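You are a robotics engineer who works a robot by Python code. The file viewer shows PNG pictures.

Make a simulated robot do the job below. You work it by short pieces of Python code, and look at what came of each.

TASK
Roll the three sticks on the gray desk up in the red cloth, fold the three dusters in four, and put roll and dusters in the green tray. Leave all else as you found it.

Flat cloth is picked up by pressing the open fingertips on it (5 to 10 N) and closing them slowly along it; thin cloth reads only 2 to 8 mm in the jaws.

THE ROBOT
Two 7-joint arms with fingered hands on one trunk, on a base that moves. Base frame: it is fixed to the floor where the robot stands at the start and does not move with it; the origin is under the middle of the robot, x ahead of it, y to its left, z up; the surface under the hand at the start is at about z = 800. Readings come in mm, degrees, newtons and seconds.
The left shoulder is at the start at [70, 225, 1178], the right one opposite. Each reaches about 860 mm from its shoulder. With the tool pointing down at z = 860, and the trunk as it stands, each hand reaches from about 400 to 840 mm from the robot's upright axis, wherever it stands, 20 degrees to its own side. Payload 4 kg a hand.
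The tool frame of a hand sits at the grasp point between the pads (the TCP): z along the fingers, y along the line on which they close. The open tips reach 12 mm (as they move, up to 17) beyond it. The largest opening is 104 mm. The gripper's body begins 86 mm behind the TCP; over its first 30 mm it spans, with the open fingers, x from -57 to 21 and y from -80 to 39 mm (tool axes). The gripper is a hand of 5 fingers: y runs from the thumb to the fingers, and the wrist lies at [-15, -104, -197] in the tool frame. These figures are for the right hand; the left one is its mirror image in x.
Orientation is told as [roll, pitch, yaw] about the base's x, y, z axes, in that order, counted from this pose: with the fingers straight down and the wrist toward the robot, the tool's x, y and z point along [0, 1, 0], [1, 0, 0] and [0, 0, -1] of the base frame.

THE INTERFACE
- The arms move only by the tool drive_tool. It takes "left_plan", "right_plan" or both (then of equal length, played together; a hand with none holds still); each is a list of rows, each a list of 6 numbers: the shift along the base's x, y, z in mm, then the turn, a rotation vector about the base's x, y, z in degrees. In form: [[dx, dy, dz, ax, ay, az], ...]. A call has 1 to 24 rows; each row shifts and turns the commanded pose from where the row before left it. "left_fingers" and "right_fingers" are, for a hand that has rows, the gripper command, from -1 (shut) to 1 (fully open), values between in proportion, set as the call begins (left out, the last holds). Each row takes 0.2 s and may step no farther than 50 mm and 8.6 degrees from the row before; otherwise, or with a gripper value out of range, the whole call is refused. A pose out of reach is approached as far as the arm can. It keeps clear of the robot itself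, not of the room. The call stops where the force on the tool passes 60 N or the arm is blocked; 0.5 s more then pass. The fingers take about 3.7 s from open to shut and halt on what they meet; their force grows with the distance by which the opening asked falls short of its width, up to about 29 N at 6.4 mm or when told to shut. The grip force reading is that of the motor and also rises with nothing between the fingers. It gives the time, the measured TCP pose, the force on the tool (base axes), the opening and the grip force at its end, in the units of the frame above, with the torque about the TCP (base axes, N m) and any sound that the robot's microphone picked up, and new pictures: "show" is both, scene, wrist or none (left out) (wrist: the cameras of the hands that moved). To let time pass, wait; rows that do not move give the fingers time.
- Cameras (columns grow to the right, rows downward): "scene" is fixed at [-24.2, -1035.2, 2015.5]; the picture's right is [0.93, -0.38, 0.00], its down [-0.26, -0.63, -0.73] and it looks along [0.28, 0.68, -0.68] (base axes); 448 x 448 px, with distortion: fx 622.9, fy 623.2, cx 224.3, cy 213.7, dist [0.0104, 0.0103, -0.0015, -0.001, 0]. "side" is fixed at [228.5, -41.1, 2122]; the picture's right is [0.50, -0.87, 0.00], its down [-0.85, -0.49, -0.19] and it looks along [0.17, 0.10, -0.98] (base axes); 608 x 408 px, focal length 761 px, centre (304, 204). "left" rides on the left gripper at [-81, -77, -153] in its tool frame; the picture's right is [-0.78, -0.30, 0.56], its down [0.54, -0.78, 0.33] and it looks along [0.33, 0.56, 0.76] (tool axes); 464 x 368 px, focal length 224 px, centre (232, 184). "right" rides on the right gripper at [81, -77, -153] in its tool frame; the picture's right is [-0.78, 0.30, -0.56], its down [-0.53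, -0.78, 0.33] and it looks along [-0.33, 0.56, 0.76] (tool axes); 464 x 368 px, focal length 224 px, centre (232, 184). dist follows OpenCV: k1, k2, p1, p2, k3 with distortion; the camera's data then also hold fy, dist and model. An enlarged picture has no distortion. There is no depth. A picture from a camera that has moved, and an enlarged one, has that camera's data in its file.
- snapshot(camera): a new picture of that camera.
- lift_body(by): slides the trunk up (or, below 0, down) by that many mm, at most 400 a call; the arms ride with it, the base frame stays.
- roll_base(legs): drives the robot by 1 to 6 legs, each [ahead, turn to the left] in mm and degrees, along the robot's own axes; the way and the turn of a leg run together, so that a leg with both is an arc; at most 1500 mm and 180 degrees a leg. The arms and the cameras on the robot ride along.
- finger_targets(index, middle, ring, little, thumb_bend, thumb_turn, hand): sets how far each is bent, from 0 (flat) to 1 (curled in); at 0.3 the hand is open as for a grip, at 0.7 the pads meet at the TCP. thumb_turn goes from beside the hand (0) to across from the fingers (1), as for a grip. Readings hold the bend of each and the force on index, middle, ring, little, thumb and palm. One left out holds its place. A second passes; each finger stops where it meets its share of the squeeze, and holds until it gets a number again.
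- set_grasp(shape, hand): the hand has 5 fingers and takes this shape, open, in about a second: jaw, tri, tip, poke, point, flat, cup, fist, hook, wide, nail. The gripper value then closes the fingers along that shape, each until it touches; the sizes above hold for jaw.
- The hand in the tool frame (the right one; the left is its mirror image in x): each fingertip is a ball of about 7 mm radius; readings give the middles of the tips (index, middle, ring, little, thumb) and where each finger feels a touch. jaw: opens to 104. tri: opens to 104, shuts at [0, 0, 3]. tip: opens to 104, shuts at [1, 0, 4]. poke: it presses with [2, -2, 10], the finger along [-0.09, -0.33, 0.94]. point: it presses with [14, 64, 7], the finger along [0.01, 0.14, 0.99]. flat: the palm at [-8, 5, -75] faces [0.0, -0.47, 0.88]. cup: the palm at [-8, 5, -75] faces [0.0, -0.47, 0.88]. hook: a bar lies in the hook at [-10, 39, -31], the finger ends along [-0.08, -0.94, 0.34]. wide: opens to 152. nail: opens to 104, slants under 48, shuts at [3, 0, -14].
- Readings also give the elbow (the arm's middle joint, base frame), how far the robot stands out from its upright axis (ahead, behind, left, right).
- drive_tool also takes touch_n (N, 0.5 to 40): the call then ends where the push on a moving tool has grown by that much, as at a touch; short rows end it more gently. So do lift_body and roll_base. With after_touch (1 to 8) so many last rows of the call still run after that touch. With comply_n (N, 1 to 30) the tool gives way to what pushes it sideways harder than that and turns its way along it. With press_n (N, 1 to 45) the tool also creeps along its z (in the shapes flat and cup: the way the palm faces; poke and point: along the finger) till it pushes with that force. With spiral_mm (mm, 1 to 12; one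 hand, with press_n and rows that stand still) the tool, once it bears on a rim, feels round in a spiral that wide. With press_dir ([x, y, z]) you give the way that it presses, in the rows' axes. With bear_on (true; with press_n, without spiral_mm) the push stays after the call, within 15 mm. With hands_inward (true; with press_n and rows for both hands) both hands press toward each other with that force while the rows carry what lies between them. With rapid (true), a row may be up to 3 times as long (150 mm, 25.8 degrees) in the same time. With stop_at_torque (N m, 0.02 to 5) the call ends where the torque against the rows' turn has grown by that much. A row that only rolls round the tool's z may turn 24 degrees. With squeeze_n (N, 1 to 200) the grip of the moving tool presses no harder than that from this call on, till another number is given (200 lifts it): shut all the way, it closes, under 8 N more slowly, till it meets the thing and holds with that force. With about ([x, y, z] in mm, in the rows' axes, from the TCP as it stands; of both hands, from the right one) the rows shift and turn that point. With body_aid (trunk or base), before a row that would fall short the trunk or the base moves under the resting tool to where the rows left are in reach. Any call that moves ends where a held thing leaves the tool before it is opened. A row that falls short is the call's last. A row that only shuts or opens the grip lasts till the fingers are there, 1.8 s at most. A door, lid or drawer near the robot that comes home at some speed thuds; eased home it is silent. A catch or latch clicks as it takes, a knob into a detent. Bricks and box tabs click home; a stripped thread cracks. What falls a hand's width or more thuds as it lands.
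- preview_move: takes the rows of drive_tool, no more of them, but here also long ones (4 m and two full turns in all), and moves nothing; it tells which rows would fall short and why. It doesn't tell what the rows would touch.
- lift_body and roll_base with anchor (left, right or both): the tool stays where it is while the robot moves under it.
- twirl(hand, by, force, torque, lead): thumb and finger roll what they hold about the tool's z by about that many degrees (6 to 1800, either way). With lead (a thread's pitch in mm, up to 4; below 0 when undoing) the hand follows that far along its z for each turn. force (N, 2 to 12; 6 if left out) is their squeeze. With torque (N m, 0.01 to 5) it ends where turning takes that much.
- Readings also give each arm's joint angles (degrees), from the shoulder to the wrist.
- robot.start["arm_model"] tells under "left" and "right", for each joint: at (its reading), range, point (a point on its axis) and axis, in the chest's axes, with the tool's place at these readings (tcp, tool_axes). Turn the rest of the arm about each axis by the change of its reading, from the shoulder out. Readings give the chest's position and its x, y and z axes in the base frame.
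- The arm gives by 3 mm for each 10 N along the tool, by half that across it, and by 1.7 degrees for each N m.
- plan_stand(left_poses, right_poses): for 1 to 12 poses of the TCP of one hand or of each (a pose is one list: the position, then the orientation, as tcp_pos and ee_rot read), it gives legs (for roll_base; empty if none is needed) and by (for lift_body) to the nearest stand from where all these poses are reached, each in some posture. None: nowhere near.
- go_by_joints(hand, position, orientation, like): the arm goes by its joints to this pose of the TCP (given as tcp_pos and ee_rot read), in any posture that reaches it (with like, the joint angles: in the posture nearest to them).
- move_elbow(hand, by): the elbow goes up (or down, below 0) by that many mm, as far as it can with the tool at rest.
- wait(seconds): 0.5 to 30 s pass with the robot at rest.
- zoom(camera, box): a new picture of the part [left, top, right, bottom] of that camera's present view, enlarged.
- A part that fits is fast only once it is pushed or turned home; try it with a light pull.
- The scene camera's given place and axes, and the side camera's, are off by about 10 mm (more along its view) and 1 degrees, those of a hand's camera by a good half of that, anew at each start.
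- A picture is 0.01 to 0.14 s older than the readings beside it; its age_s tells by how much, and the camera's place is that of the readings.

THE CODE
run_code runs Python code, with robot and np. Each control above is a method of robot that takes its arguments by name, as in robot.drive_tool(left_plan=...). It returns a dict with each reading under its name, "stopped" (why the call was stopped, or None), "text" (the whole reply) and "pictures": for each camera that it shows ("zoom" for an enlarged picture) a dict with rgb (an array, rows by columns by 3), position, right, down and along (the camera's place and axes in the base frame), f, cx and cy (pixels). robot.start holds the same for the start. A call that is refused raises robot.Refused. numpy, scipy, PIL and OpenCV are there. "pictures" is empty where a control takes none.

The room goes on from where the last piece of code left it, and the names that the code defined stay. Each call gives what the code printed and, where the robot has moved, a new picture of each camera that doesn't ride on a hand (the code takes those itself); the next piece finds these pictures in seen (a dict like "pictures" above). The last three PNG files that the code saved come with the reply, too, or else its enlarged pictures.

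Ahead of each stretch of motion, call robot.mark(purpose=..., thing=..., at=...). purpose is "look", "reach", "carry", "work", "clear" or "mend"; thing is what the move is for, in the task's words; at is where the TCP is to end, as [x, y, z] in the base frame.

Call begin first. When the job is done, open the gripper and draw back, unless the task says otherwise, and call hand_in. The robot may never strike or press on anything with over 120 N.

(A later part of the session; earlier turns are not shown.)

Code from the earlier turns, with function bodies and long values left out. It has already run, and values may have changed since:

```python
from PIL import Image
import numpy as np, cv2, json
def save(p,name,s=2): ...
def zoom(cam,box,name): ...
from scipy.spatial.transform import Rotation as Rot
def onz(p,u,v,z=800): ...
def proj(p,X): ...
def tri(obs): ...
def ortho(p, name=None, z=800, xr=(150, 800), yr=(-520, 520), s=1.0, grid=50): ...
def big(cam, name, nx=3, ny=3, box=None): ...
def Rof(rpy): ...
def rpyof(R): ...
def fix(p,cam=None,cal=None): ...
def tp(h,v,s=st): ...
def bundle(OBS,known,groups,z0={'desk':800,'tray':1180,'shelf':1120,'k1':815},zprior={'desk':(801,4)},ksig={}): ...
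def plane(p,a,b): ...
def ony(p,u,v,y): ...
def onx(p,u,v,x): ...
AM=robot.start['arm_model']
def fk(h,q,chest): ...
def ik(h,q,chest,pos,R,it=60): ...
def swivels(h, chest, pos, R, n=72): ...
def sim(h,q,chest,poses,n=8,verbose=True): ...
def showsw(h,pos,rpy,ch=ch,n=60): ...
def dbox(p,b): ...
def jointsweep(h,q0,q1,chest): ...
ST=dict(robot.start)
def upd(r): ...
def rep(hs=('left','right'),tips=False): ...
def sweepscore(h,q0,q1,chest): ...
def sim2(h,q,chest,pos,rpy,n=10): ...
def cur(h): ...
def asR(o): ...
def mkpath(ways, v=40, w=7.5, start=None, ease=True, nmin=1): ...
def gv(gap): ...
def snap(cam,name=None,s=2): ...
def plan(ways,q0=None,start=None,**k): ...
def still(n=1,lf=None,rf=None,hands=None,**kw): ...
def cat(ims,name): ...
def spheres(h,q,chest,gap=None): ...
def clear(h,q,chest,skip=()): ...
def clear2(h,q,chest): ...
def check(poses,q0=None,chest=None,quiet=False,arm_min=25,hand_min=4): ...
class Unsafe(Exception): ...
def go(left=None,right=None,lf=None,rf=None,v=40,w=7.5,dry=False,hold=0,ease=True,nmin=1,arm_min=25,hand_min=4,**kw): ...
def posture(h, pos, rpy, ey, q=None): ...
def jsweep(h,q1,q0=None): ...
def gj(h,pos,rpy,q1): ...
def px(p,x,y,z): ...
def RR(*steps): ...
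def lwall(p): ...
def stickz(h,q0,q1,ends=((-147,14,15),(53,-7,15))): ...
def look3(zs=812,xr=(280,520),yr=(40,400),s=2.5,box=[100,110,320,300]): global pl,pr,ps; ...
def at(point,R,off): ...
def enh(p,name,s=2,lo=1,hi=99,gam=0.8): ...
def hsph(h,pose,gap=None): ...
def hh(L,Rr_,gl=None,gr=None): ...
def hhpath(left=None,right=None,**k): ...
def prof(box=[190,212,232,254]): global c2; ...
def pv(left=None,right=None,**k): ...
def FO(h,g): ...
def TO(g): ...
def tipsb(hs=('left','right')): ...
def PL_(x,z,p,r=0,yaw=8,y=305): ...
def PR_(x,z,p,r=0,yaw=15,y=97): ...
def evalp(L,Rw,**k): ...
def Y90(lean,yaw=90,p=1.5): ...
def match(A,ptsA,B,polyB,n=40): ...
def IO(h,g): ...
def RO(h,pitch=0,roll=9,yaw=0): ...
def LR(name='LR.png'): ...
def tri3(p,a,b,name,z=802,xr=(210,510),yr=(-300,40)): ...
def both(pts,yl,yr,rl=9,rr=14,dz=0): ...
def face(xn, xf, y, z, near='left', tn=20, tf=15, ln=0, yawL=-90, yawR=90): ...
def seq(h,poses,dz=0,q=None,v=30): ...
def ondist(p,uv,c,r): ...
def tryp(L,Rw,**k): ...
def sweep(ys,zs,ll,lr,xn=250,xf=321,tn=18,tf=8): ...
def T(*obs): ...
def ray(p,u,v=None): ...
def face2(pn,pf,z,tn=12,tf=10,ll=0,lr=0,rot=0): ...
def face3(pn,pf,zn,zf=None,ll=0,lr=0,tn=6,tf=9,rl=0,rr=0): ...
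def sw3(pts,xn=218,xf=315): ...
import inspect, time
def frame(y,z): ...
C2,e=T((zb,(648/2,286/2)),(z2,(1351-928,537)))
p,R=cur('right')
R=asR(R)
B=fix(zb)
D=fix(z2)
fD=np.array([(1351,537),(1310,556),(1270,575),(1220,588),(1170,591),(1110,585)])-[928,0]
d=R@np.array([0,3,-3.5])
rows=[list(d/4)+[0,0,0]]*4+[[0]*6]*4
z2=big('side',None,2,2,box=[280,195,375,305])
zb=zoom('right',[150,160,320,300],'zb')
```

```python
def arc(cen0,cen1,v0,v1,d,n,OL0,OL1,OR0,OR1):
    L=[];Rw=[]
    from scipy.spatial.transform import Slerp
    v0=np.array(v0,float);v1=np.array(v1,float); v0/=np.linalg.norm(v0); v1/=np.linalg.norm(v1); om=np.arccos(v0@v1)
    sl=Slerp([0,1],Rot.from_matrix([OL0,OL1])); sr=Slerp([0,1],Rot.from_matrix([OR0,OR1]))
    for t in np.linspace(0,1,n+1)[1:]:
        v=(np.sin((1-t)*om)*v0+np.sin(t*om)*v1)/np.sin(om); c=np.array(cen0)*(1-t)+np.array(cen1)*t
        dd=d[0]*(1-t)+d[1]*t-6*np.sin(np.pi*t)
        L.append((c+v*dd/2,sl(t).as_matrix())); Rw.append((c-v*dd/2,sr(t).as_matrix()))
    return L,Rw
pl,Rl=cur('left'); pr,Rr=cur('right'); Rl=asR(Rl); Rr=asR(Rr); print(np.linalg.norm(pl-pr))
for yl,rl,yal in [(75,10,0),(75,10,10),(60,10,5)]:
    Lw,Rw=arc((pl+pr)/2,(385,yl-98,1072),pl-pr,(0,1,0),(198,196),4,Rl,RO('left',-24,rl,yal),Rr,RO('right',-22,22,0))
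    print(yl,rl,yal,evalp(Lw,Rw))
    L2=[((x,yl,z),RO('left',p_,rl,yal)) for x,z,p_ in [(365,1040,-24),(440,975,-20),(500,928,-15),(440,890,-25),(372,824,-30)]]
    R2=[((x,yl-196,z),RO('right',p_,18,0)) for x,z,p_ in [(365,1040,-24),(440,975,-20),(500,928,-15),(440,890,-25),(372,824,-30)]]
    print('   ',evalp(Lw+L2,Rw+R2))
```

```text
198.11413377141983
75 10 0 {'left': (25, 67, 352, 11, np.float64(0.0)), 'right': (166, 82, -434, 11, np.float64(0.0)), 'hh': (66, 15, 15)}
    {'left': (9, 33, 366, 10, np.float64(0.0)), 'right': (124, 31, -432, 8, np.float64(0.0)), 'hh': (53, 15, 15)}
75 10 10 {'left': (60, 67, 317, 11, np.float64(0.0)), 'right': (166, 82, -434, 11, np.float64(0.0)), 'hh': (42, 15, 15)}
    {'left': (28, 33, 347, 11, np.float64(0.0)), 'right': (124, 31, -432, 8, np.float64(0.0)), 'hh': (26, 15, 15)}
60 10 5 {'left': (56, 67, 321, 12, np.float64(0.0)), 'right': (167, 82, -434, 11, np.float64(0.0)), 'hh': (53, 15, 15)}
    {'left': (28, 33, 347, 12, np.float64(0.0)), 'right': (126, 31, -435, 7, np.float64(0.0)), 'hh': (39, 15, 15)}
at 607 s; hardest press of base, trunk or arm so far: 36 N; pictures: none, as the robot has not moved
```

```python
robot.mark(purpose='work',thing='yellow duster (spread it)',at=[385,62,1072])
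Lw,Rw=arc((pl+pr)/2,(385,62-98,1072),pl-pr,(0,1,0),(198,196),4,Rl,RO('left',-24,10,5),Rr,RO('right',-22,22,0))
r=go(Lw,Rw,v=22,w=6)
rep(tips=True)
time.sleep(2)
a,b=LR(); z1=big('scene',None,2,2,box=[170,160,310,320]); enh(z1,'z1_e',1.3)
```

```text
t 610.4 stopped None chest [-141.4, 0.1, 1219.6]
left [384.9, 62.5, 1072.1] [-9.9, -24.4, 4.9] F [0.1, 0.3, -0.6] gap 0.0 grip 14.0 ff [0.1, 0.1, 0.0, 0.0, 0.0, 0.0] 
   q [41.9, 18.7, -43.3, 130.0, 1.5, -100.2, 55.0] elbow [151.0, 318.0, 993.0] clear 59 ('fore0.0', 'lwall')
   tips [[-10.7, 5.3, 4.7], [9.3, 1.5, 3.3], [24.4, -4.8, -66.4], [36.7, -4.7, -70.3], [-0.6, -1.5, 4.6]] bend [0.66, 0.71, 1.0, 1.0, 0.7, 1.0]
right [384.4, -134.0, 1072.1] [21.8, -21.8, 0.2] F [-0.2, -0.3, 2.6] gap 0.0 grip 14.5 ff [0.0, 0.0, 0.1, 0.1, 0.1, 0.0] 
   q [104.7, 60.4, -111.3, 132.7, 26.4, -50.6, 104.4] elbow [103.0, -503.0, 1258.0] clear 82 ('hand8', 'shelf')
   tips [[9.0, 2.2, 4.2], [-5.9, 4.3, 5.3], [-24.7, -3.6, -66.7], [-36.9, -6.6, -71.1], [-0.1, -7.8, 4.8]] bend [0.7, 0.7, 1.0, 1.0, 0.7, 1.0]
at 611 s; hardest press of base, trunk or arm so far: 36 N; pictures: scene, side, LR.png, z1_e.png
```

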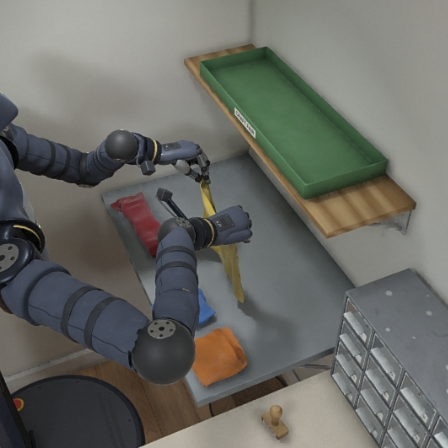

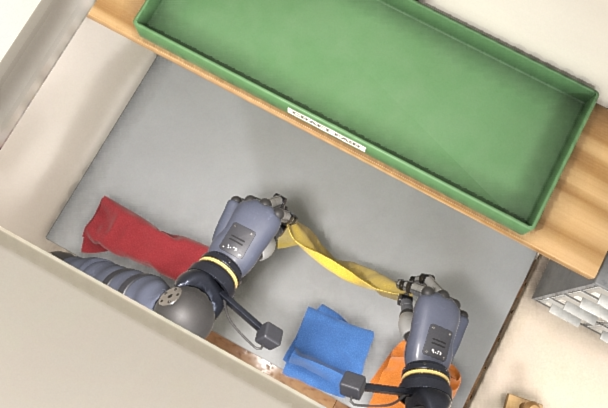

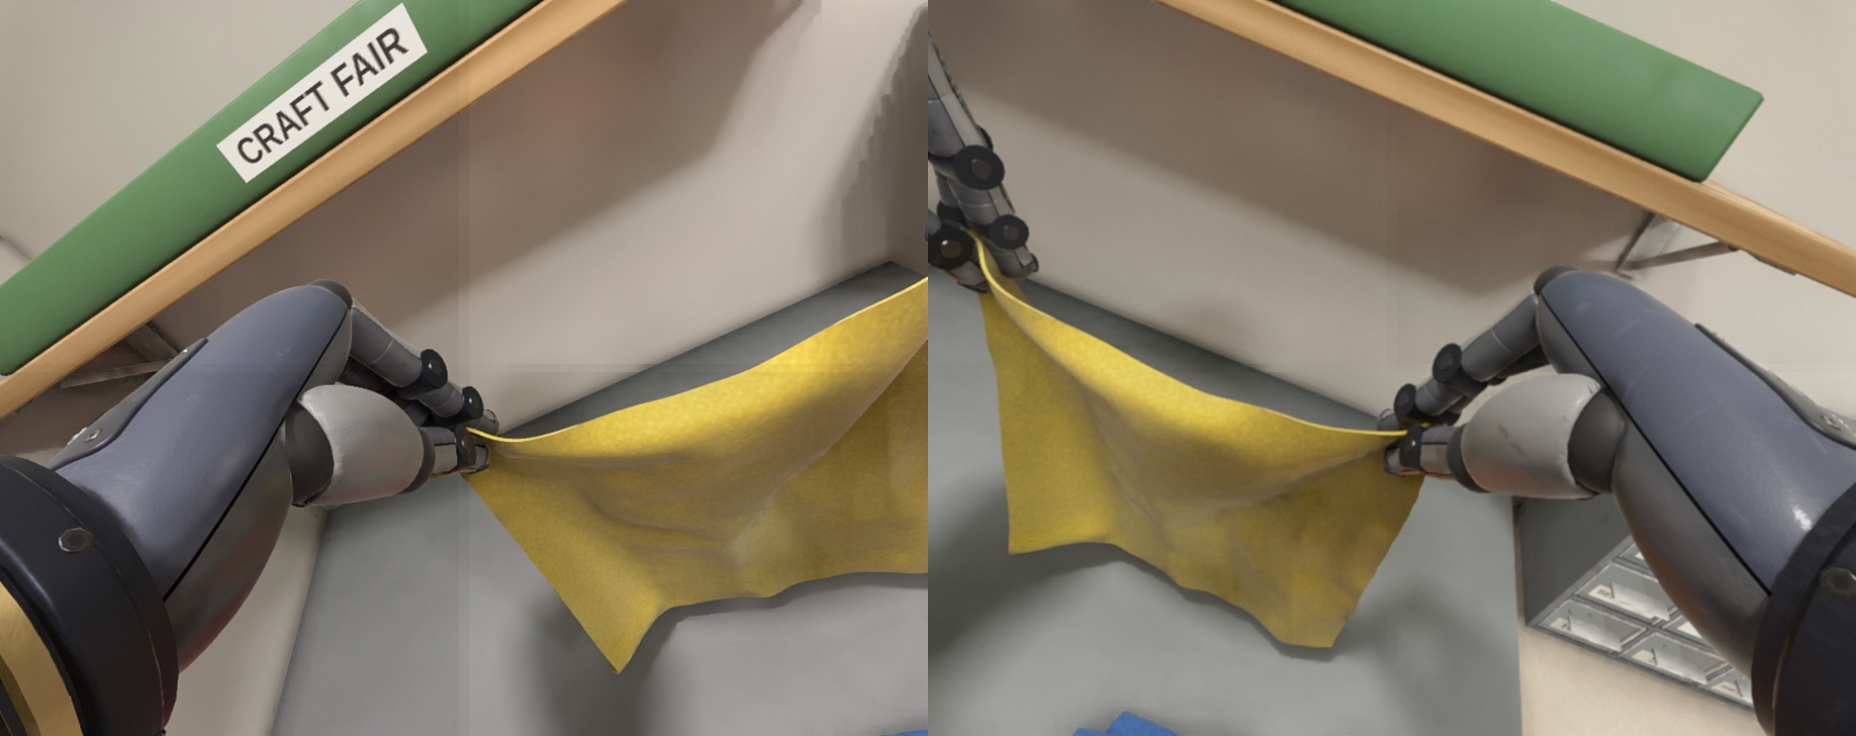

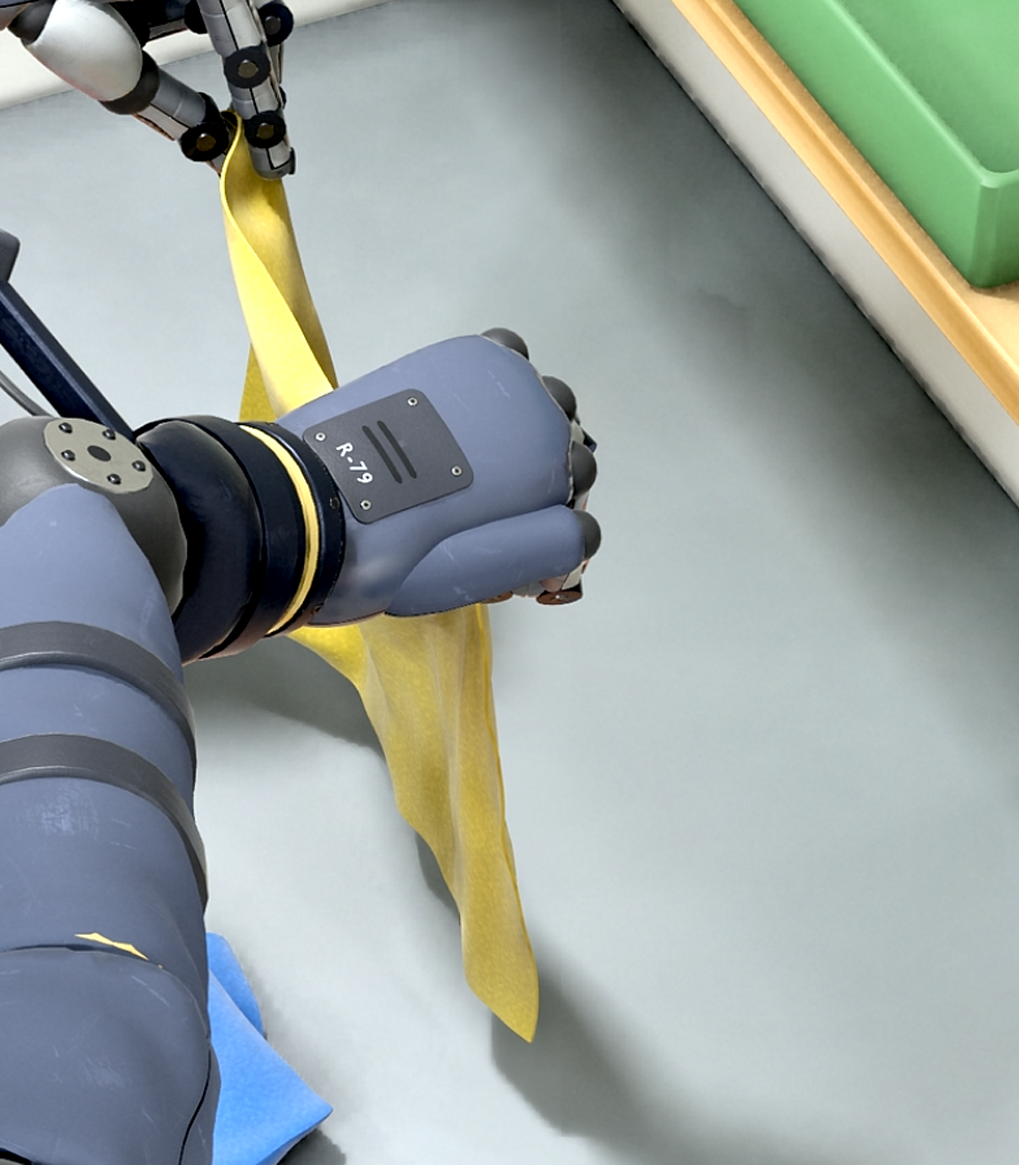

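```python
print('BL',T((a,(618,673)),(b,(1010-928,553))))
print('BR',T((b,(1331-928,647)),(z1,(532/1.3,1042/1.3))))
A=fix(a);B=fix(b)
eB=np.array([(1010,553),(1060,545),(1110,543),(1150,566),(1180,587),(1220,596),(1255,622),(1285,643),(1331,647)])-[928,0]
match(A,[(640,640),(665,611),(710,600),(770,597),(810,580),(860,573),(920,573)],B,eB)
tB=np.array([(975,235),(990,275),(1030,305),(1100,340),(1200,388),(1270,408),(1340,430),(1405,431)])-[928,0]
match(A,[(480,431),(520,438),(580,424),(650,399),(740,369),(820,330),(900,292)],B,tB)
```

```text
BL (array([373.1,  70.3, 857.6]), [0.8, 0.8])
BR (array([ 398.2, -153.5,  842. ]), [0.0, 0.0])
(640, 640) [126. 546.] [385.6  49.5 861.6] [0.0, 0.0]
(665, 611) [173. 543.] [402.3  28.7 852.8] [0.0, 0.0]
(710, 600) [169. 544.] [365.5  -1.6 931.9] [0.0, 0.0]
(770, 597) [141. 545.] [ 330.3  -21.1 1000.5] [0.0, 0.0]
(810, 580) [153. 544.] [ 324.3  -32.4 1018.4] [0.0, 0.0]
(860, 573) [140. 545.] [ 312.3  -39.7 1042.3] [0.0, 0.0]
(920, 573) [114. 548.] [ 300.4  -44.4 1062.9] [0.0, 0.0]
(480, 431) [ 55. 258.] [ 380.3   48.5 1081.5] [0.1, 0.1]
(520, 438) [ 89. 295.] [ 380.2   36.5 1069.9] [0.0, 0.0]
(580, 424) [158. 333.] [ 387.7   13.9 1057.1] [0.0, 0.0]
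(650, 399) [205. 356.] [ 378.9  -14.6 1063.6] [0.0, 0.0]
(740, 369) [272. 388.] [ 375.7  -45.7 1063.8] [0.2, 0.2]
(820, 330) [254. 379.] [ 344.7  -55.4 1096.8] [0.0, 0.0]
(900, 292) [234. 370.] [ 326.4  -60.1 1116. ] [0.0, 0.0]
at 611 s; hardest press of base, trunk or arm so far: 36 N; pictures: none, as the robot has not moved
```

```python
robot.mark(purpose='work',thing='yellow duster (first fold)',at=[498,62,915])
pts=[(362,1056,-24),(372,1028,-23),(432,980,-20),(498,925,-16)]
Lw=[((x+2,63,z-12),RO('left',p_,10,5)) for x,z,p_ in pts]; Rw=[((x-4,-135,z),RO('right',p_,18,0)) for x,z,p_ in pts]
print(evalp(Lw,Rw))
r=go(Lw,Rw,v=18,w=6)
rep()
time.sleep(1)
a,b=LR(); p=big('side',None,3,3); tri3(p,a,b,'t3.png',z=802,xr=(280,560),yr=(-220,140))
```

```text
{'left': (40, 107, 336, 11, np.float64(0.0)), 'right': (142, 101, -438, 6, np.float64(0.0)), 'hh': (44, 15, 15)}
t 614.6 stopped None chest [-141.2, -0.0, 1218.6]
left [500.6, 62.1, 912.6] [-9.9, -15.7, 4.9] F [-0.7, -0.6, 0.0] gap 0.0 grip 13.9 ff [0.0, 0.1, 0.0, 0.1, 0.1, 0.0] 
   q [38.8, 17.9, -45.8, 95.6, 4.3, -69.8, 56.0] elbow [139.0, 313.0, 979.0] clear 64 ('fore0.0', 'lwall')
right [495.2, -135.0, 925.0] [17.8, -15.8, 0.2] F [-0.2, -0.6, 2.6] gap 0.0 grip 14.3 ff [0.0, 0.0, 0.0, 0.0, 0.1, 0.1] 
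   q [89.6, 43.1, -115.7, 100.2, 19.1, -36.3, 107.7] elbow [181.0, -437.0, 1208.0] clear 113 ('hand13', 'shelf')
at 615 s; hardest press of base, trunk or arm so far: 36 N; pictures: scene, side, LR.png, t3.png
```

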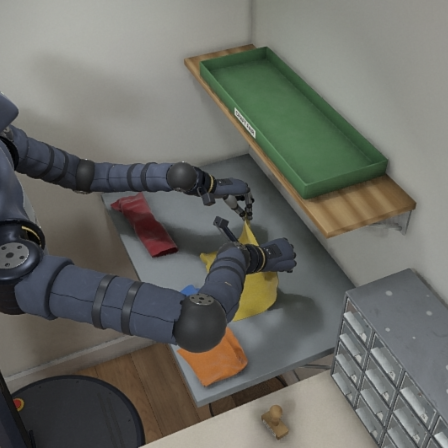

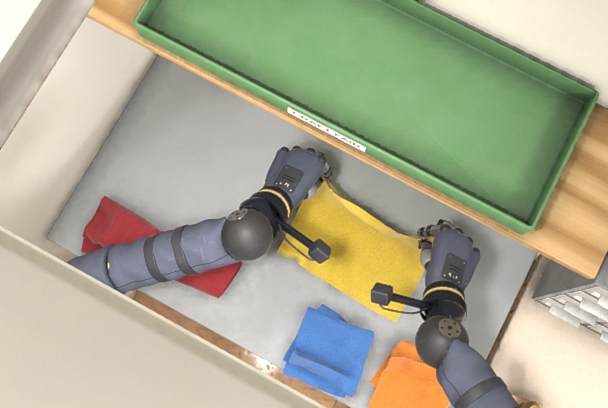

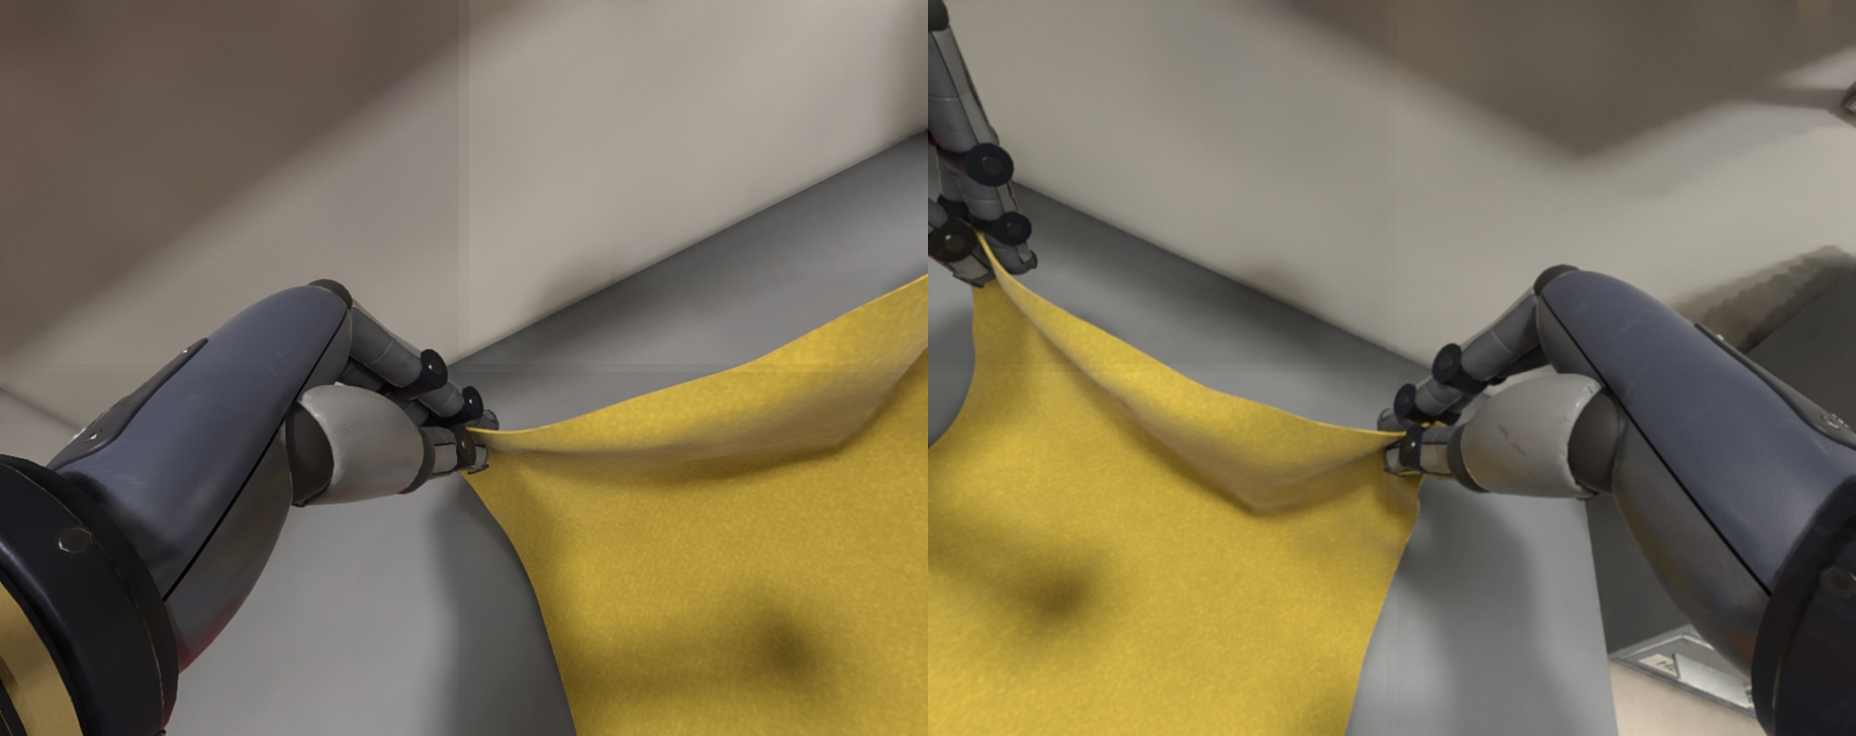

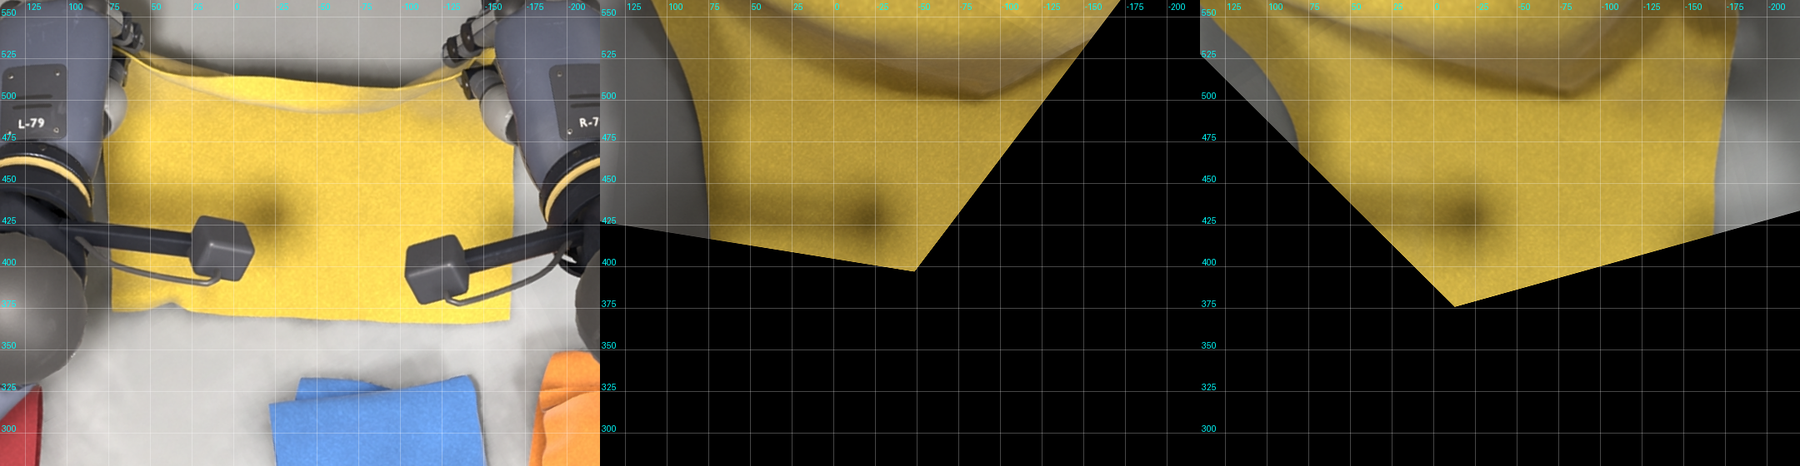

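```python
zb=zoom('right',[0,90,80,160],'zb'); zb['cam']='right'
za=zoom('left',[200,185,280,255],'za'); za['cam']='left'
zc=zoom('right',[205,185,285,255],'zc'); zc['cam']='right'
z1=big('scene',None,1,1,box=[228,195,268,235]); z2=big('side',None,1,1,box=[300,150,360,195]); z3=big('side',None,1,1,box=[395,215,455,260])
U=lambda q: np.asarray(q['rgb']).astype(np.uint8)
Image.fromarray(np.hstack([U(zb),U(za),U(zc)])).save('abc.png')
Image.fromarray(np.hstack([U(z1)[:408],U(z2),U(z3)])).save('s3.png'); print(z1['rgb'].shape,z2['rgb'].shape); tipsb()
```

```text
zb (368, 464, 3) 1179.6 1219.7 494.2
za (368, 464, 3) 1179.6 189.9 -5.3
zc (368, 464, 3) 1179.6 163.7 -5.3
(448, 448, 3) (408, 544, 3)
left [[507.4, 51.3, 911.3], [502.6, 70.9, 908.3], [476.5, 95.6, 970.2], [475.0, 108.3, 971.9], [500.5, 60.7, 907.9]]
right [[497.6, -125.1, 924.4], [501.2, -139.0, 919.6], [476.7, -179.0, 977.9], [473.7, -191.9, 977.5], [488.9, -133.6, 918.4]]
at 615 s; hardest press of base, trunk or arm so far: 36 N; pictures: zc.png, abc.png, s3.png
```

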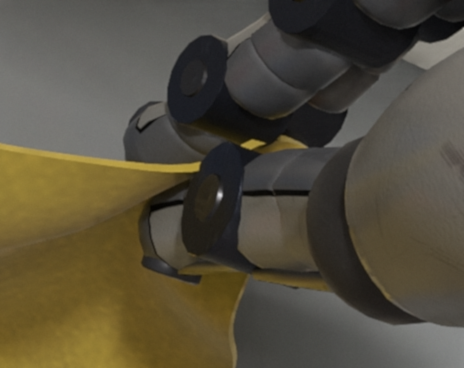

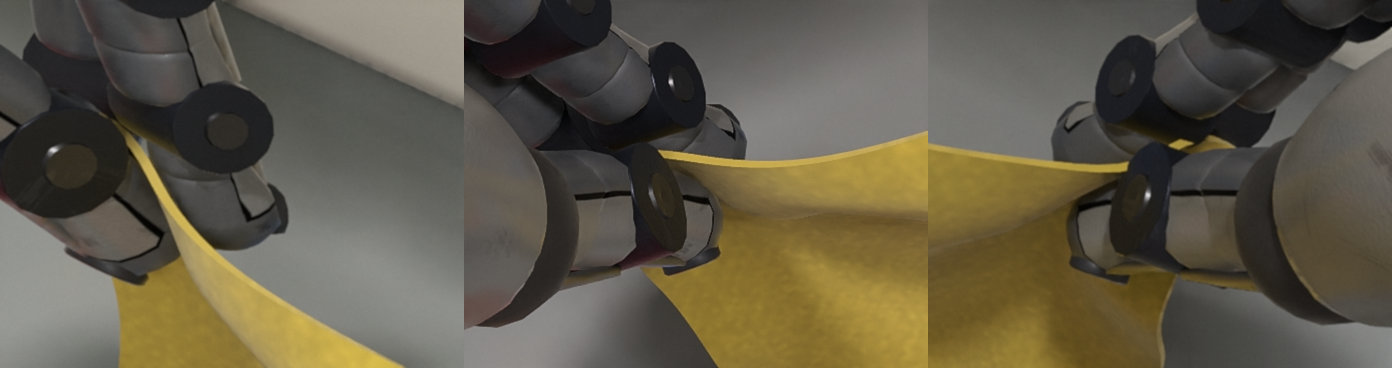

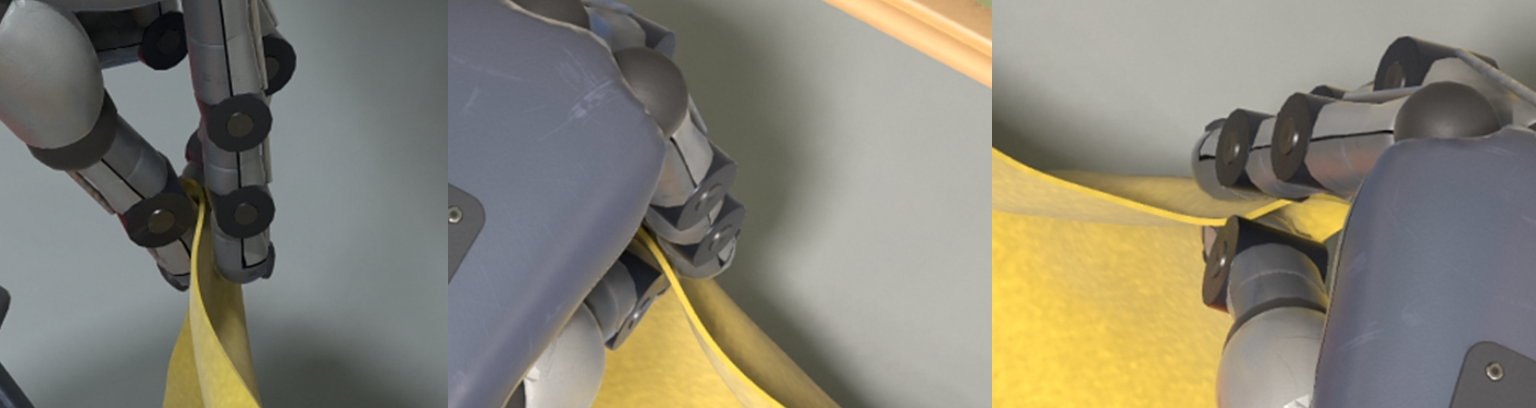

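```python
Lw=[((x,y,z),RO('left',p_,10,ya)) for x,y,z,p_,ya in [(460,61,892,-22,4),(424,60,862,-29,2),(403,59,827,-35,0)]]
Rw=[((x,y,z),RO('right',p_,16,ya)) for x,y,z,p_,ya in [(448,-139,900,-22,-1),(408,-142,866,-29,-2),(383,-144,827,-35,-3)]]
print(evalp(Lw,Rw)); print(go(Lw,Rw,v=15,w=5,dry=True,hand_min=0))
```

```text
{'left': (26, 31, 349, 36, np.float64(0.0)), 'right': (117, 30, -447, 30, np.float64(0.0)), 'hh': (40, 15, 15)}
 chk left 12 rows q [ 13.  25. -51. 105. -37. -48.  77.] elbow [ 12. 349. 924.] err 0.0 margin 36 arm 26 ('fore0.0', 'lwall') hand 31 ('hand10', 'desk')
 chk right 12 rows q [  60.   47. -114.  111.  -37.  -65.  131.] elbow [ 131. -454. 1092.] err 0.0 margin 30 arm 117 ('fore0.8', 'desk') hand 30 ('hand10', 'desk')
12 rows; every row is in reach
True
at 615 s; hardest press of base, trunk or arm so far: 36 N; pictures: scene, side
```

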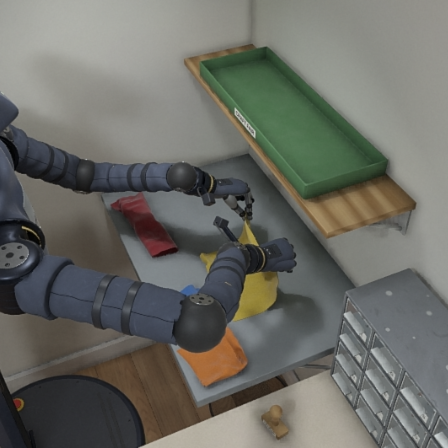

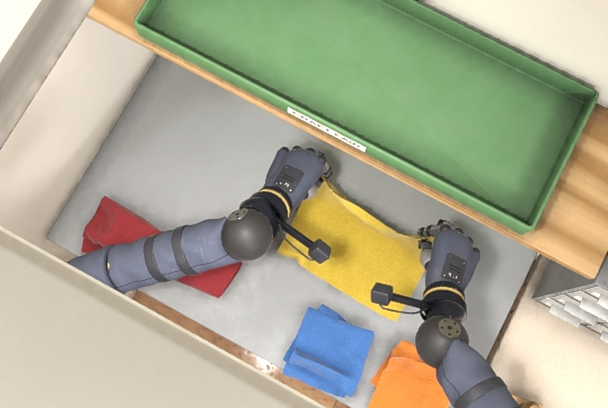

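```python
Lw=[((x,y,z),RO('left',p_,9,ya)) for x,y,z,p_,ya in [(460,61,892,-22,5),(424,60,862,-29,5),(403,59,827,-35,5)]]
print(evalp(Lw,Rw))
r=go(Lw,Rw,v=15,w=5,hand_min=0)
rep(); tipsb()
a,b=LR(); p=big('side',None,3,3); tri3(p,a,b,'t3.png',z=806,xr=(280,560),yr=(-220,140))
```

```text
{'left': (38, 31, 337, 37, np.float64(0.0)), 'right': (117, 30, -447, 30, np.float64(0.0)), 'hh': (30, 15, 15)}
t 617.6 stopped None chest [-141.4, -0.0, 1218.9]
left [401.9, 59.0, 827.2] [-9.2, -34.8, 5.1] F [-0.2, 0.3, -0.6] gap 0.0 grip 14.2 ff [0.0, 0.0, 0.0, 0.1, 0.0, 0.1] 
   q [14.0, 22.4, -53.1, 104.3, -40.6, -55.7, 79.6] elbow [16.0, 336.1, 920.0] clear 39 ('fore0.0', 'lwall')
right [382.1, -144.1, 826.6] [16.4, -35.2, -3.4] F [0.7, -0.1, 3.3] gap 0.0 grip 14.2 ff [0.0, 0.1, 0.0, 0.0, 0.0, 0.0] 
   q [59.4, 47.0, -113.8, 110.7, -37.2, -65.1, 131.5] elbow [129.0, -454.0, 1091.0] clear 184 ('fore0.8', 'table')
left [[408.9, 48.3, 827.8], [405.1, 68.0, 824.2], [359.8, 90.1, 875.1], [357.7, 102.7, 876.7], [403.3, 57.8, 822.7]]
right [[385.2, -136.0, 825.7], [389.2, -148.7, 823.6], [343.8, -184.4, 871.1], [340.2, -197.2, 870.0], [378.5, -142.6, 818.3]]
at 618 s; hardest press of base, trunk or arm so far: 36 N; pictures: scene, side, LR.png, t3.png
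```

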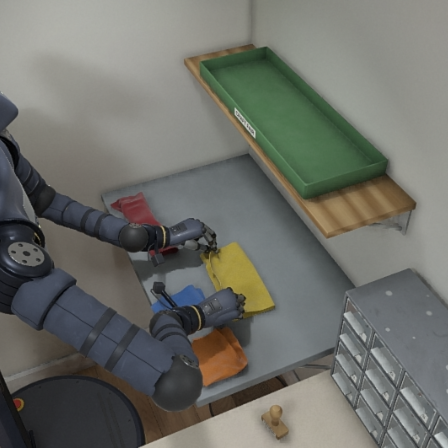

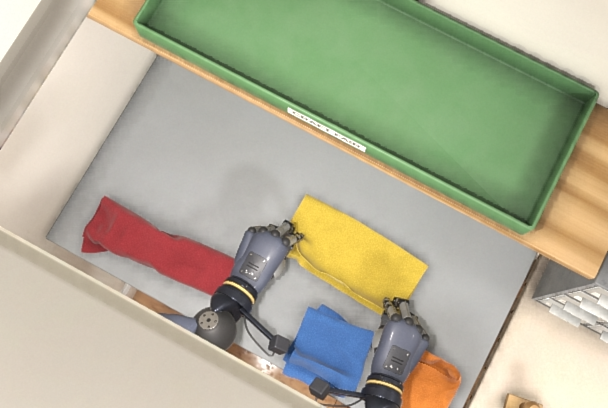

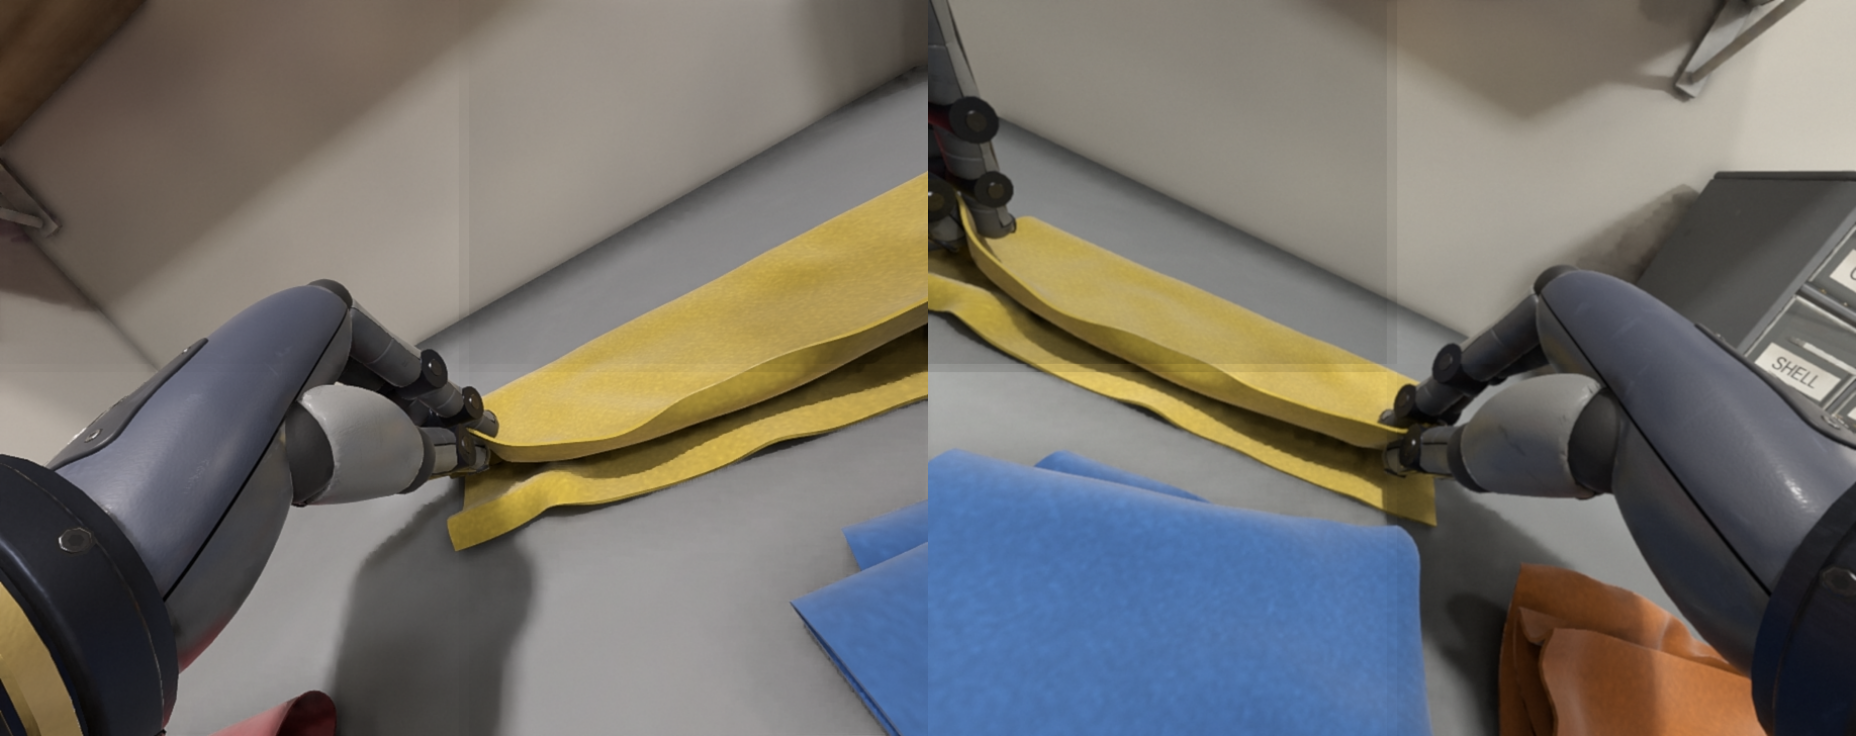

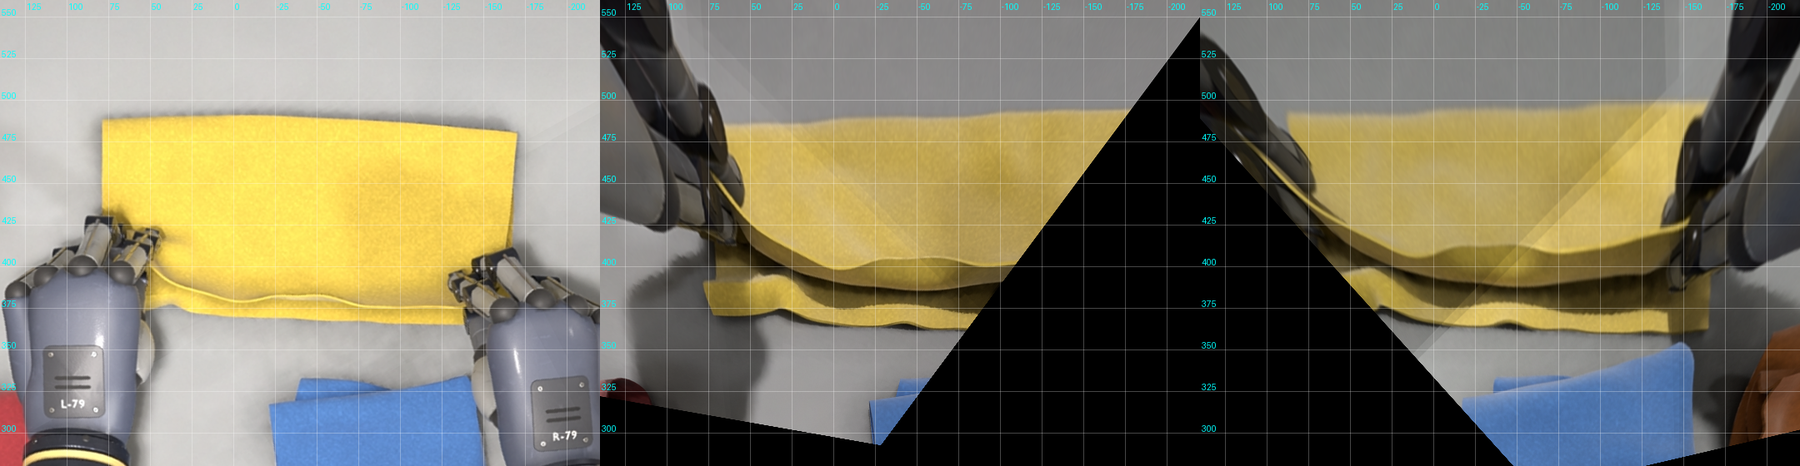

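```python
def seqb(h,poses,dx=0,dz=0,q=None,v=30,quiet=False):
    old=list(ST['chest position']); ST['chest position']=list(np.array(old)+[dx,0,0])
    try: return seq(h,poses,dz,q,v)
    finally: ST['chest position']=old
pl,Rl=cur('left'); pr,Rr=cur('right')
relL=[((378,59,842),RO('left',-35,9,5)),((362,62,885),RO('left',-22,5,-15))]
relR=[((358,-144,842),RO('right',-35,16,-3)),((355,-140,885),RO('right',-22,14,15))]
L0,R0_=face3((380,48),(472,48),817,ll=0,lr=0,tn=6,tf=6)
Lp,Rp=face3((380,55),(472,30),870,ll=0,lr=0,tn=6,tf=6)
mid=[face3((380,y),(472,y),z,ll=ll,lr=lr,tn=6,tf=6) for y,z,ll,lr in [(20,880,0,0),(-45,910,5,-5),(-110,880,12,-15),(-140,826,18,-22)]]
print('L'); seq('left',relL+[((370,60,890),RO('left',-8,-2,-55)),Lp,L0]+[m[0] for m in mid])
print('R'); seq('right',relR+[((420,-60,890),RO('right',-8,8,55)),Rp,R0_]+[m[1] for m in mid])
print(hh(L0,R0_,30,30))
```

```text
L
   left [378  59 842] q [ 12.  24. -54. 110. -41. -59.  78.] elb [  3. 343. 919.] err 0.0 mg 34 arm 32 ('fore0.0', 'lwall') hand 46 ('hand10', 'desk')
   left [362  62 885] q [ 25.  36. -55. 121.  -1. -61.  56.] elb [ 57. 404. 972.] err 0.0 mg 23 arm -28 ('fore0.0', 'lwall') hand 54 ('hand10', 'desk')
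   left [370  60 890] q [ 53.  43. -71. 109.  55. -47.   9.] elb [ 136.  435. 1071.] err 0.0 mg 23 arm -61 ('fore0.0', 'lwall') hand 103 ('hand10', 'desk')
   left [380  55 870] q [ 62.  35. -77.  92.  88. -55. -45.] elb [ 178.  399. 1091.] err 0.0 mg 37 arm -57 ('fore0.0', 'lwall') hand 105 ('hand10', 'desk')
   left [380  48 817] q [ 58.  32. -78.  86.  86. -50. -49.] elb [ 175.  385. 1068.] err 0.0 mg 54 arm -19 ('fore0.0', 'lwall') hand 52 ('hand10', 'desk')
   left [380  20 880] q [ 64.  31. -78.  91.  85. -55. -40.] elb [ 194.  377. 1093.] err 0.0 mg 53 arm -7 ('fore0.0', 'lwall') hand 63 ('hand10', 'desk')
   left [380 -45 910] q [ 65.  24. -76.  89.  85. -53. -36.] elb [ 211.  341. 1093.] err 0.0 mg 47 arm 7 ('fore0.0', 'lwall') hand 86 ('hand14', 'shelf')
   left [ 380 -110  880] q [ 60.  16. -76.  81.  85. -45. -40.] elb [ 210.  297. 1062.] err 0.0 mg 39 arm 44 ('fore0.0', 'lwall') hand 91 ('hand14', 'shelf')
   left [ 380 -140  826] q [ 52.  11. -74.  71.  90. -39. -54.] elb [ 191.  268. 1023.] err 0.0 mg 34 arm 85 ('fore0.0', 'lwall') hand 46 ('hand10', 'desk')
R
   right [ 358 -144  842] q [  60.   50. -115.  117.  -37.  -68.  129.] elb [ 121. -464. 1096.] err 0.0 mg 27 arm 133 ('fore0.8', 'desk') hand 45 ('hand10', 'desk')
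   right [ 355 -140  885] q [  79.   58. -119.  122.  -15.  -39.  114.] elb [ 113. -495. 1174.] err 0.0 mg 22 arm 148 ('fore0.8', 'desk') hand 55 ('hand10', 'desk')
   right [420 -60 890] q [ 104.   26. -141.   91.    9.    9.  101.] elb [ 225. -359. 1277.] err 0.0 mg 6 arm 101 ('fore0.8', 'shelf') hand 101 ('hand14', 'shelf')
   right [472  30 870] q [  90.   -3. -143.   38.    1.   55.   96.] elb [ 257. -194. 1204.] err 0.0 mg 4 arm 29 ('fore0.8', 'shelf') hand 59 ('hand14', 'shelf')
   right [472  48 817] q [  78.  -10. -144.   19.    0.   60.   94.] elb [ 241. -156. 1136.] err 0.0 mg 3 arm 43 ('fore0.8', 'shelf') hand 52 ('hand10', 'desk')
   right [472  20 880] q [  92.   -2. -143.   41.    1.   55.   96.] elb [ 258. -204. 1216.] err 0.0 mg 3 arm 20 ('fore0.8', 'shelf') hand 50 ('hand14', 'shelf')
   right [472 -45 910] q [  97.   10. -141.   51.    2.   56.   89.] elb [ 255. -271. 1242.] err 0.0 mg 4 arm 4 ('fore0.8', 'shelf') hand 29 ('hand14', 'shelf')
   right [ 472 -110  880] q [  88.   19. -135.   45.    5.   64.   76.] elb [ 244. -320. 1195.] err 0.0 mg 7 arm 11 ('fore0.8', 'shelf') hand 39 ('hand14', 'shelf')
   right [ 472 -140  826] q [  73.   15. -130.   20.    9.   79.   68.] elb [ 233. -297. 1112.] err 0.0 mg 13 arm 47 ('fore0.8', 'cab') hand 12 ('hand14', 'cab')
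(32, 8, 11)
at 618 s; hardest press of base, trunk or arm so far: 36 N; pictures: none, as the robot has not moved
```

```python
def simq(h,poses,q,chest,v=30):
    rg=np.array(AM[h]['range']); q=np.array(q,float); p0,R0_,_,_=fk(h,q,chest)
    rows,pp=mkpath({h:poses},start={h:(p0,R0_)},v=v); ca=chd=(1e9,); er=0; mg=(1e9,0); ey=-1e9
    for p_,R_ in pp[h]:
        q,e=ik(h,q,chest,p_,R_,it=20); a_,b_=clear2(h,q,chest); ca=min(ca,a_); chd=min(chd,b_); er=max(er,e)
        m=np.minimum(q-rg[:,0],rg[:,1]-q); mg=min(mg,(round(m.min()),int(m.argmin())+1)); ey=max(ey,fk(h,q,chest)[2][3][1])
    return q,dict(arm=(round(ca[0]),ca[2]),hand=(round(chd[0]),chd[1],chd[2]),mg=mg,er=round(float(er),1),ey=round(ey))
def swiv(h,q,chest,dz=None,dy=None):
    q=np.array(q,float); p0,R0_,P0,_=fk(h,q,chest); rg=np.array(AM[h]['range']); ax=2 if dz is not None else 1; tgt=P0[3][ax]+(dz if dz is not None else dy)
    for i in range(60):
        p,Rc,P,A=fk(h,q,chest); J=np.r_[np.cross(A,p-P).T/300,A.T]; nv=np.linalg.svd(J)[2][-1]
        g=(fk(h,q+nv,chest)[2][3][ax]-P[3][ax])
        if abs(g)>0.15: q=np.clip(q+nv*np.clip((tgt-P[3][ax])/g,-4,4),rg[:,0],rg[:,1])
        q,e=ik(h,q,chest,p0,R0_,it=10)
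    return q
ch=np.array(ST['chest position']); qL=np.array(ST['left_joint angles']); qR=np.array(ST['right_joint angles'])
qL1,i1=simq('left',[((378,59,842),RO('left',-35,9,5)),((360,55,880),RO('left',-25,5,5))],qL,ch); qR1,i2=simq('right',[((358,-144,842),RO('right',-35,16,-3)),((355,-135,880),RO('right',-25,14,10))],qR,ch)
print(i1,fk('left',qL1,ch)[2][3],i2,fk('right',qR1,ch)[2][3])
def fold2(yl,yr,tn=6,tf=6):
    P=lambda y,z,ll,lr:(((381,y,z),RO('left',-ll,-tn,yl)),((471,y,z),RO('right',lr,tf,yr)))
    return [P(*a) for a in [(48,865,0,0),(48,817,0,0),(20,880,0,0),(-45,910,5,-5),(-110,880,12,-15),(-140,826,18,-22)]]
for dx in (0,60,100):
    c=ch+[dx,0,0]
    for yr in (70,90):
        W=fold2(-90,yr)
        for dz in (0,-60,-120):
            q=swiv('right',qR1,c,dz=dz); q,i=simq('right',[w[1] for w in W],q,c); print('R',dx,yr,dz,i)
    for dy in (0,-60,-120):
        W=fold2(-90,90); q=swiv('left',qL1,c,dy=dy); e0=fk('left',q,c)[2][3].round(0); q,i=simq('left',[w[0] for w in W],q,c); print('L',dx,dy,e0,i)
```

```text
{'arm': (34, 'lwall'), 'hand': (37, 'hand10', 'desk'), 'mg': (25, 4), 'er': 0.0, 'ey': 341} [ 27.9 325.6 920.2] {'arm': (124, 'desk'), 'hand': (36, 'hand10', 'desk'), 'mg': (21, 4), 'er': 0.0, 'ey': -459} [ 118.2 -488.1 1155.1]
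R 0 70 0 {'arm': (29, 'shelf'), 'hand': (33, 'hand14', 'shelf'), 'mg': (2, 3), 'er': 0.0, 'ey': -199}
R 0 70 -60 {'arm': (29, 'shelf'), 'hand': (33, 'hand14', 'shelf'), 'mg': (2, 3), 'er': 0.0, 'ey': -200}
R 0 70 -120 {'arm': (52, 'shelf'), 'hand': (33, 'hand14', 'shelf'), 'mg': (24, 4), 'er': 0.0, 'ey': -248}
R 0 90 0 {'arm': (5, 'shelf'), 'hand': (12, 'hand14', 'cab'), 'mg': (4, 3), 'er': 0.0, 'ey': -160}
R 0 90 -60 {'arm': (5, 'shelf'), 'hand': (12, 'hand14', 'cab'), 'mg': (0, 3), 'er': 0.0, 'ey': -158}
R 0 90 -120 {'arm': (27, 'shelf'), 'hand': (12, 'hand14', 'cab'), 'mg': (18, 2), 'er': 0.0, 'ey': -176}
L 0 0 [ 28. 326. 920.] {'arm': (-47, 'lwall'), 'hand': (46, 'hand10', 'desk'), 'mg': (24, 4), 'er': 0.0, 'ey': 424}
L 0 -60 [-30. 266. 894.] {'arm': (-22, 'lwall'), 'hand': (46, 'hand10', 'desk'), 'mg': (24, 4), 'er': 0.0, 'ey': 398}
L 0 -120 [-71. 206. 889.] {'arm': (10, 'lwall'), 'hand': (46, 'hand10', 'desk'), 'mg': (24, 2), 'er': 0.0, 'ey': 366}
R 60 70 0 {'arm': (15, 'shelf'), 'hand': (33, 'hand14', 'shelf'), 'mg': (2, 3), 'er': 0.0, 'ey': -225}
R 60 70 -60 {'arm': (15, 'shelf'), 'hand': (33, 'hand14', 'shelf'), 'mg': (1, 3), 'er': 0.0, 'ey': -221}
R 60 70 -120 {'arm': (44, 'shelf'), 'hand': (33, 'hand14', 'shelf'), 'mg': (23, 4), 'er': 0.0, 'ey': -299}
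R 60 90 0 {'arm': (-10, 'shelf'), 'hand': (12, 'hand14', 'cab'), 'mg': (3, 3), 'er': 0.0, 'ey': -206}
R 60 90 -60 {'arm': (-11, 'shelf'), 'hand': (12, 'hand14', 'cab'), 'mg': (1, 3), 'er': 0.0, 'ey': -204}
R 60 90 -120 {'arm': (21, 'shelf'), 'hand': (12, 'hand14', 'cab'), 'mg': (23, 4), 'er': 0.0, 'ey': -266}
L 60 0 [ 88. 326. 920.] {'arm': (-63, 'lwall'), 'hand': (46, 'hand10', 'desk'), 'mg': (21, 4), 'er': 0.0, 'ey': 440}
L 60 -60 [ 30. 266. 894.] {'arm': (-39, 'lwall'), 'hand': (46, 'hand10', 'desk'), 'mg': (21, 4), 'er': 0.0, 'ey': 416}
L 60 -120 [-11. 206. 889.] {'arm': (-9, 'lwall'), 'hand': (46, 'hand10', 'desk'), 'mg': (21, 4), 'er': 0.0, 'ey': 385}
R 100 70 0 {'arm': (6, 'shelf'), 'hand': (33, 'hand14', 'shelf'), 'mg': (0, 3), 'er': 0.0, 'ey': -229}
R 100 70 -60 {'arm': (6, 'shelf'), 'hand': (33, 'hand14', 'shelf'), 'mg': (0, 3), 'er': 0.0, 'ey': -229}
R 100 70 -120 {'arm': (39, 'shelf'), 'hand': (33, 'hand14', 'shelf'), 'mg': (22, 4), 'er': 0.0, 'ey': -322}
R 100 90 0 {'arm': (-19, 'shelf'), 'hand': (12, 'hand14', 'cab'), 'mg': (2, 3), 'er': 0.0, 'ey': -219}
R 100 90 -60 {'arm': (-21, 'shelf'), 'hand': (12, 'hand14', 'cab'), 'mg': (0, 3), 'er': 0.0, 'ey': -213}
R 100 90 -120 {'arm': (17, 'shelf'), 'hand': (12, 'hand14', 'cab'), 'mg': (22, 4), 'er': 0.0, 'ey': -295}
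L 100 0 [128. 326. 920.] {'arm': (-71, 'lwall'), 'hand': (46, 'hand10', 'desk'), 'mg': (17, 4), 'er': 0.0, 'ey': 449}
L 100 -60 [ 70. 266. 894.] {'arm': (-50, 'lwall'), 'hand': (46, 'hand10', 'desk'), 'mg': (17, 4), 'er': 0.0, 'ey': 427}
L 100 -120 [ 29. 206. 889.] {'arm': (-20, 'lwall'), 'hand': (46, 'hand10', 'desk'), 'mg': (17, 4), 'er': 0.0, 'ey': 397}
at 618 s; hardest press of base, trunk or arm so far: 36 N; pictures: none, as the robot has not moved
```

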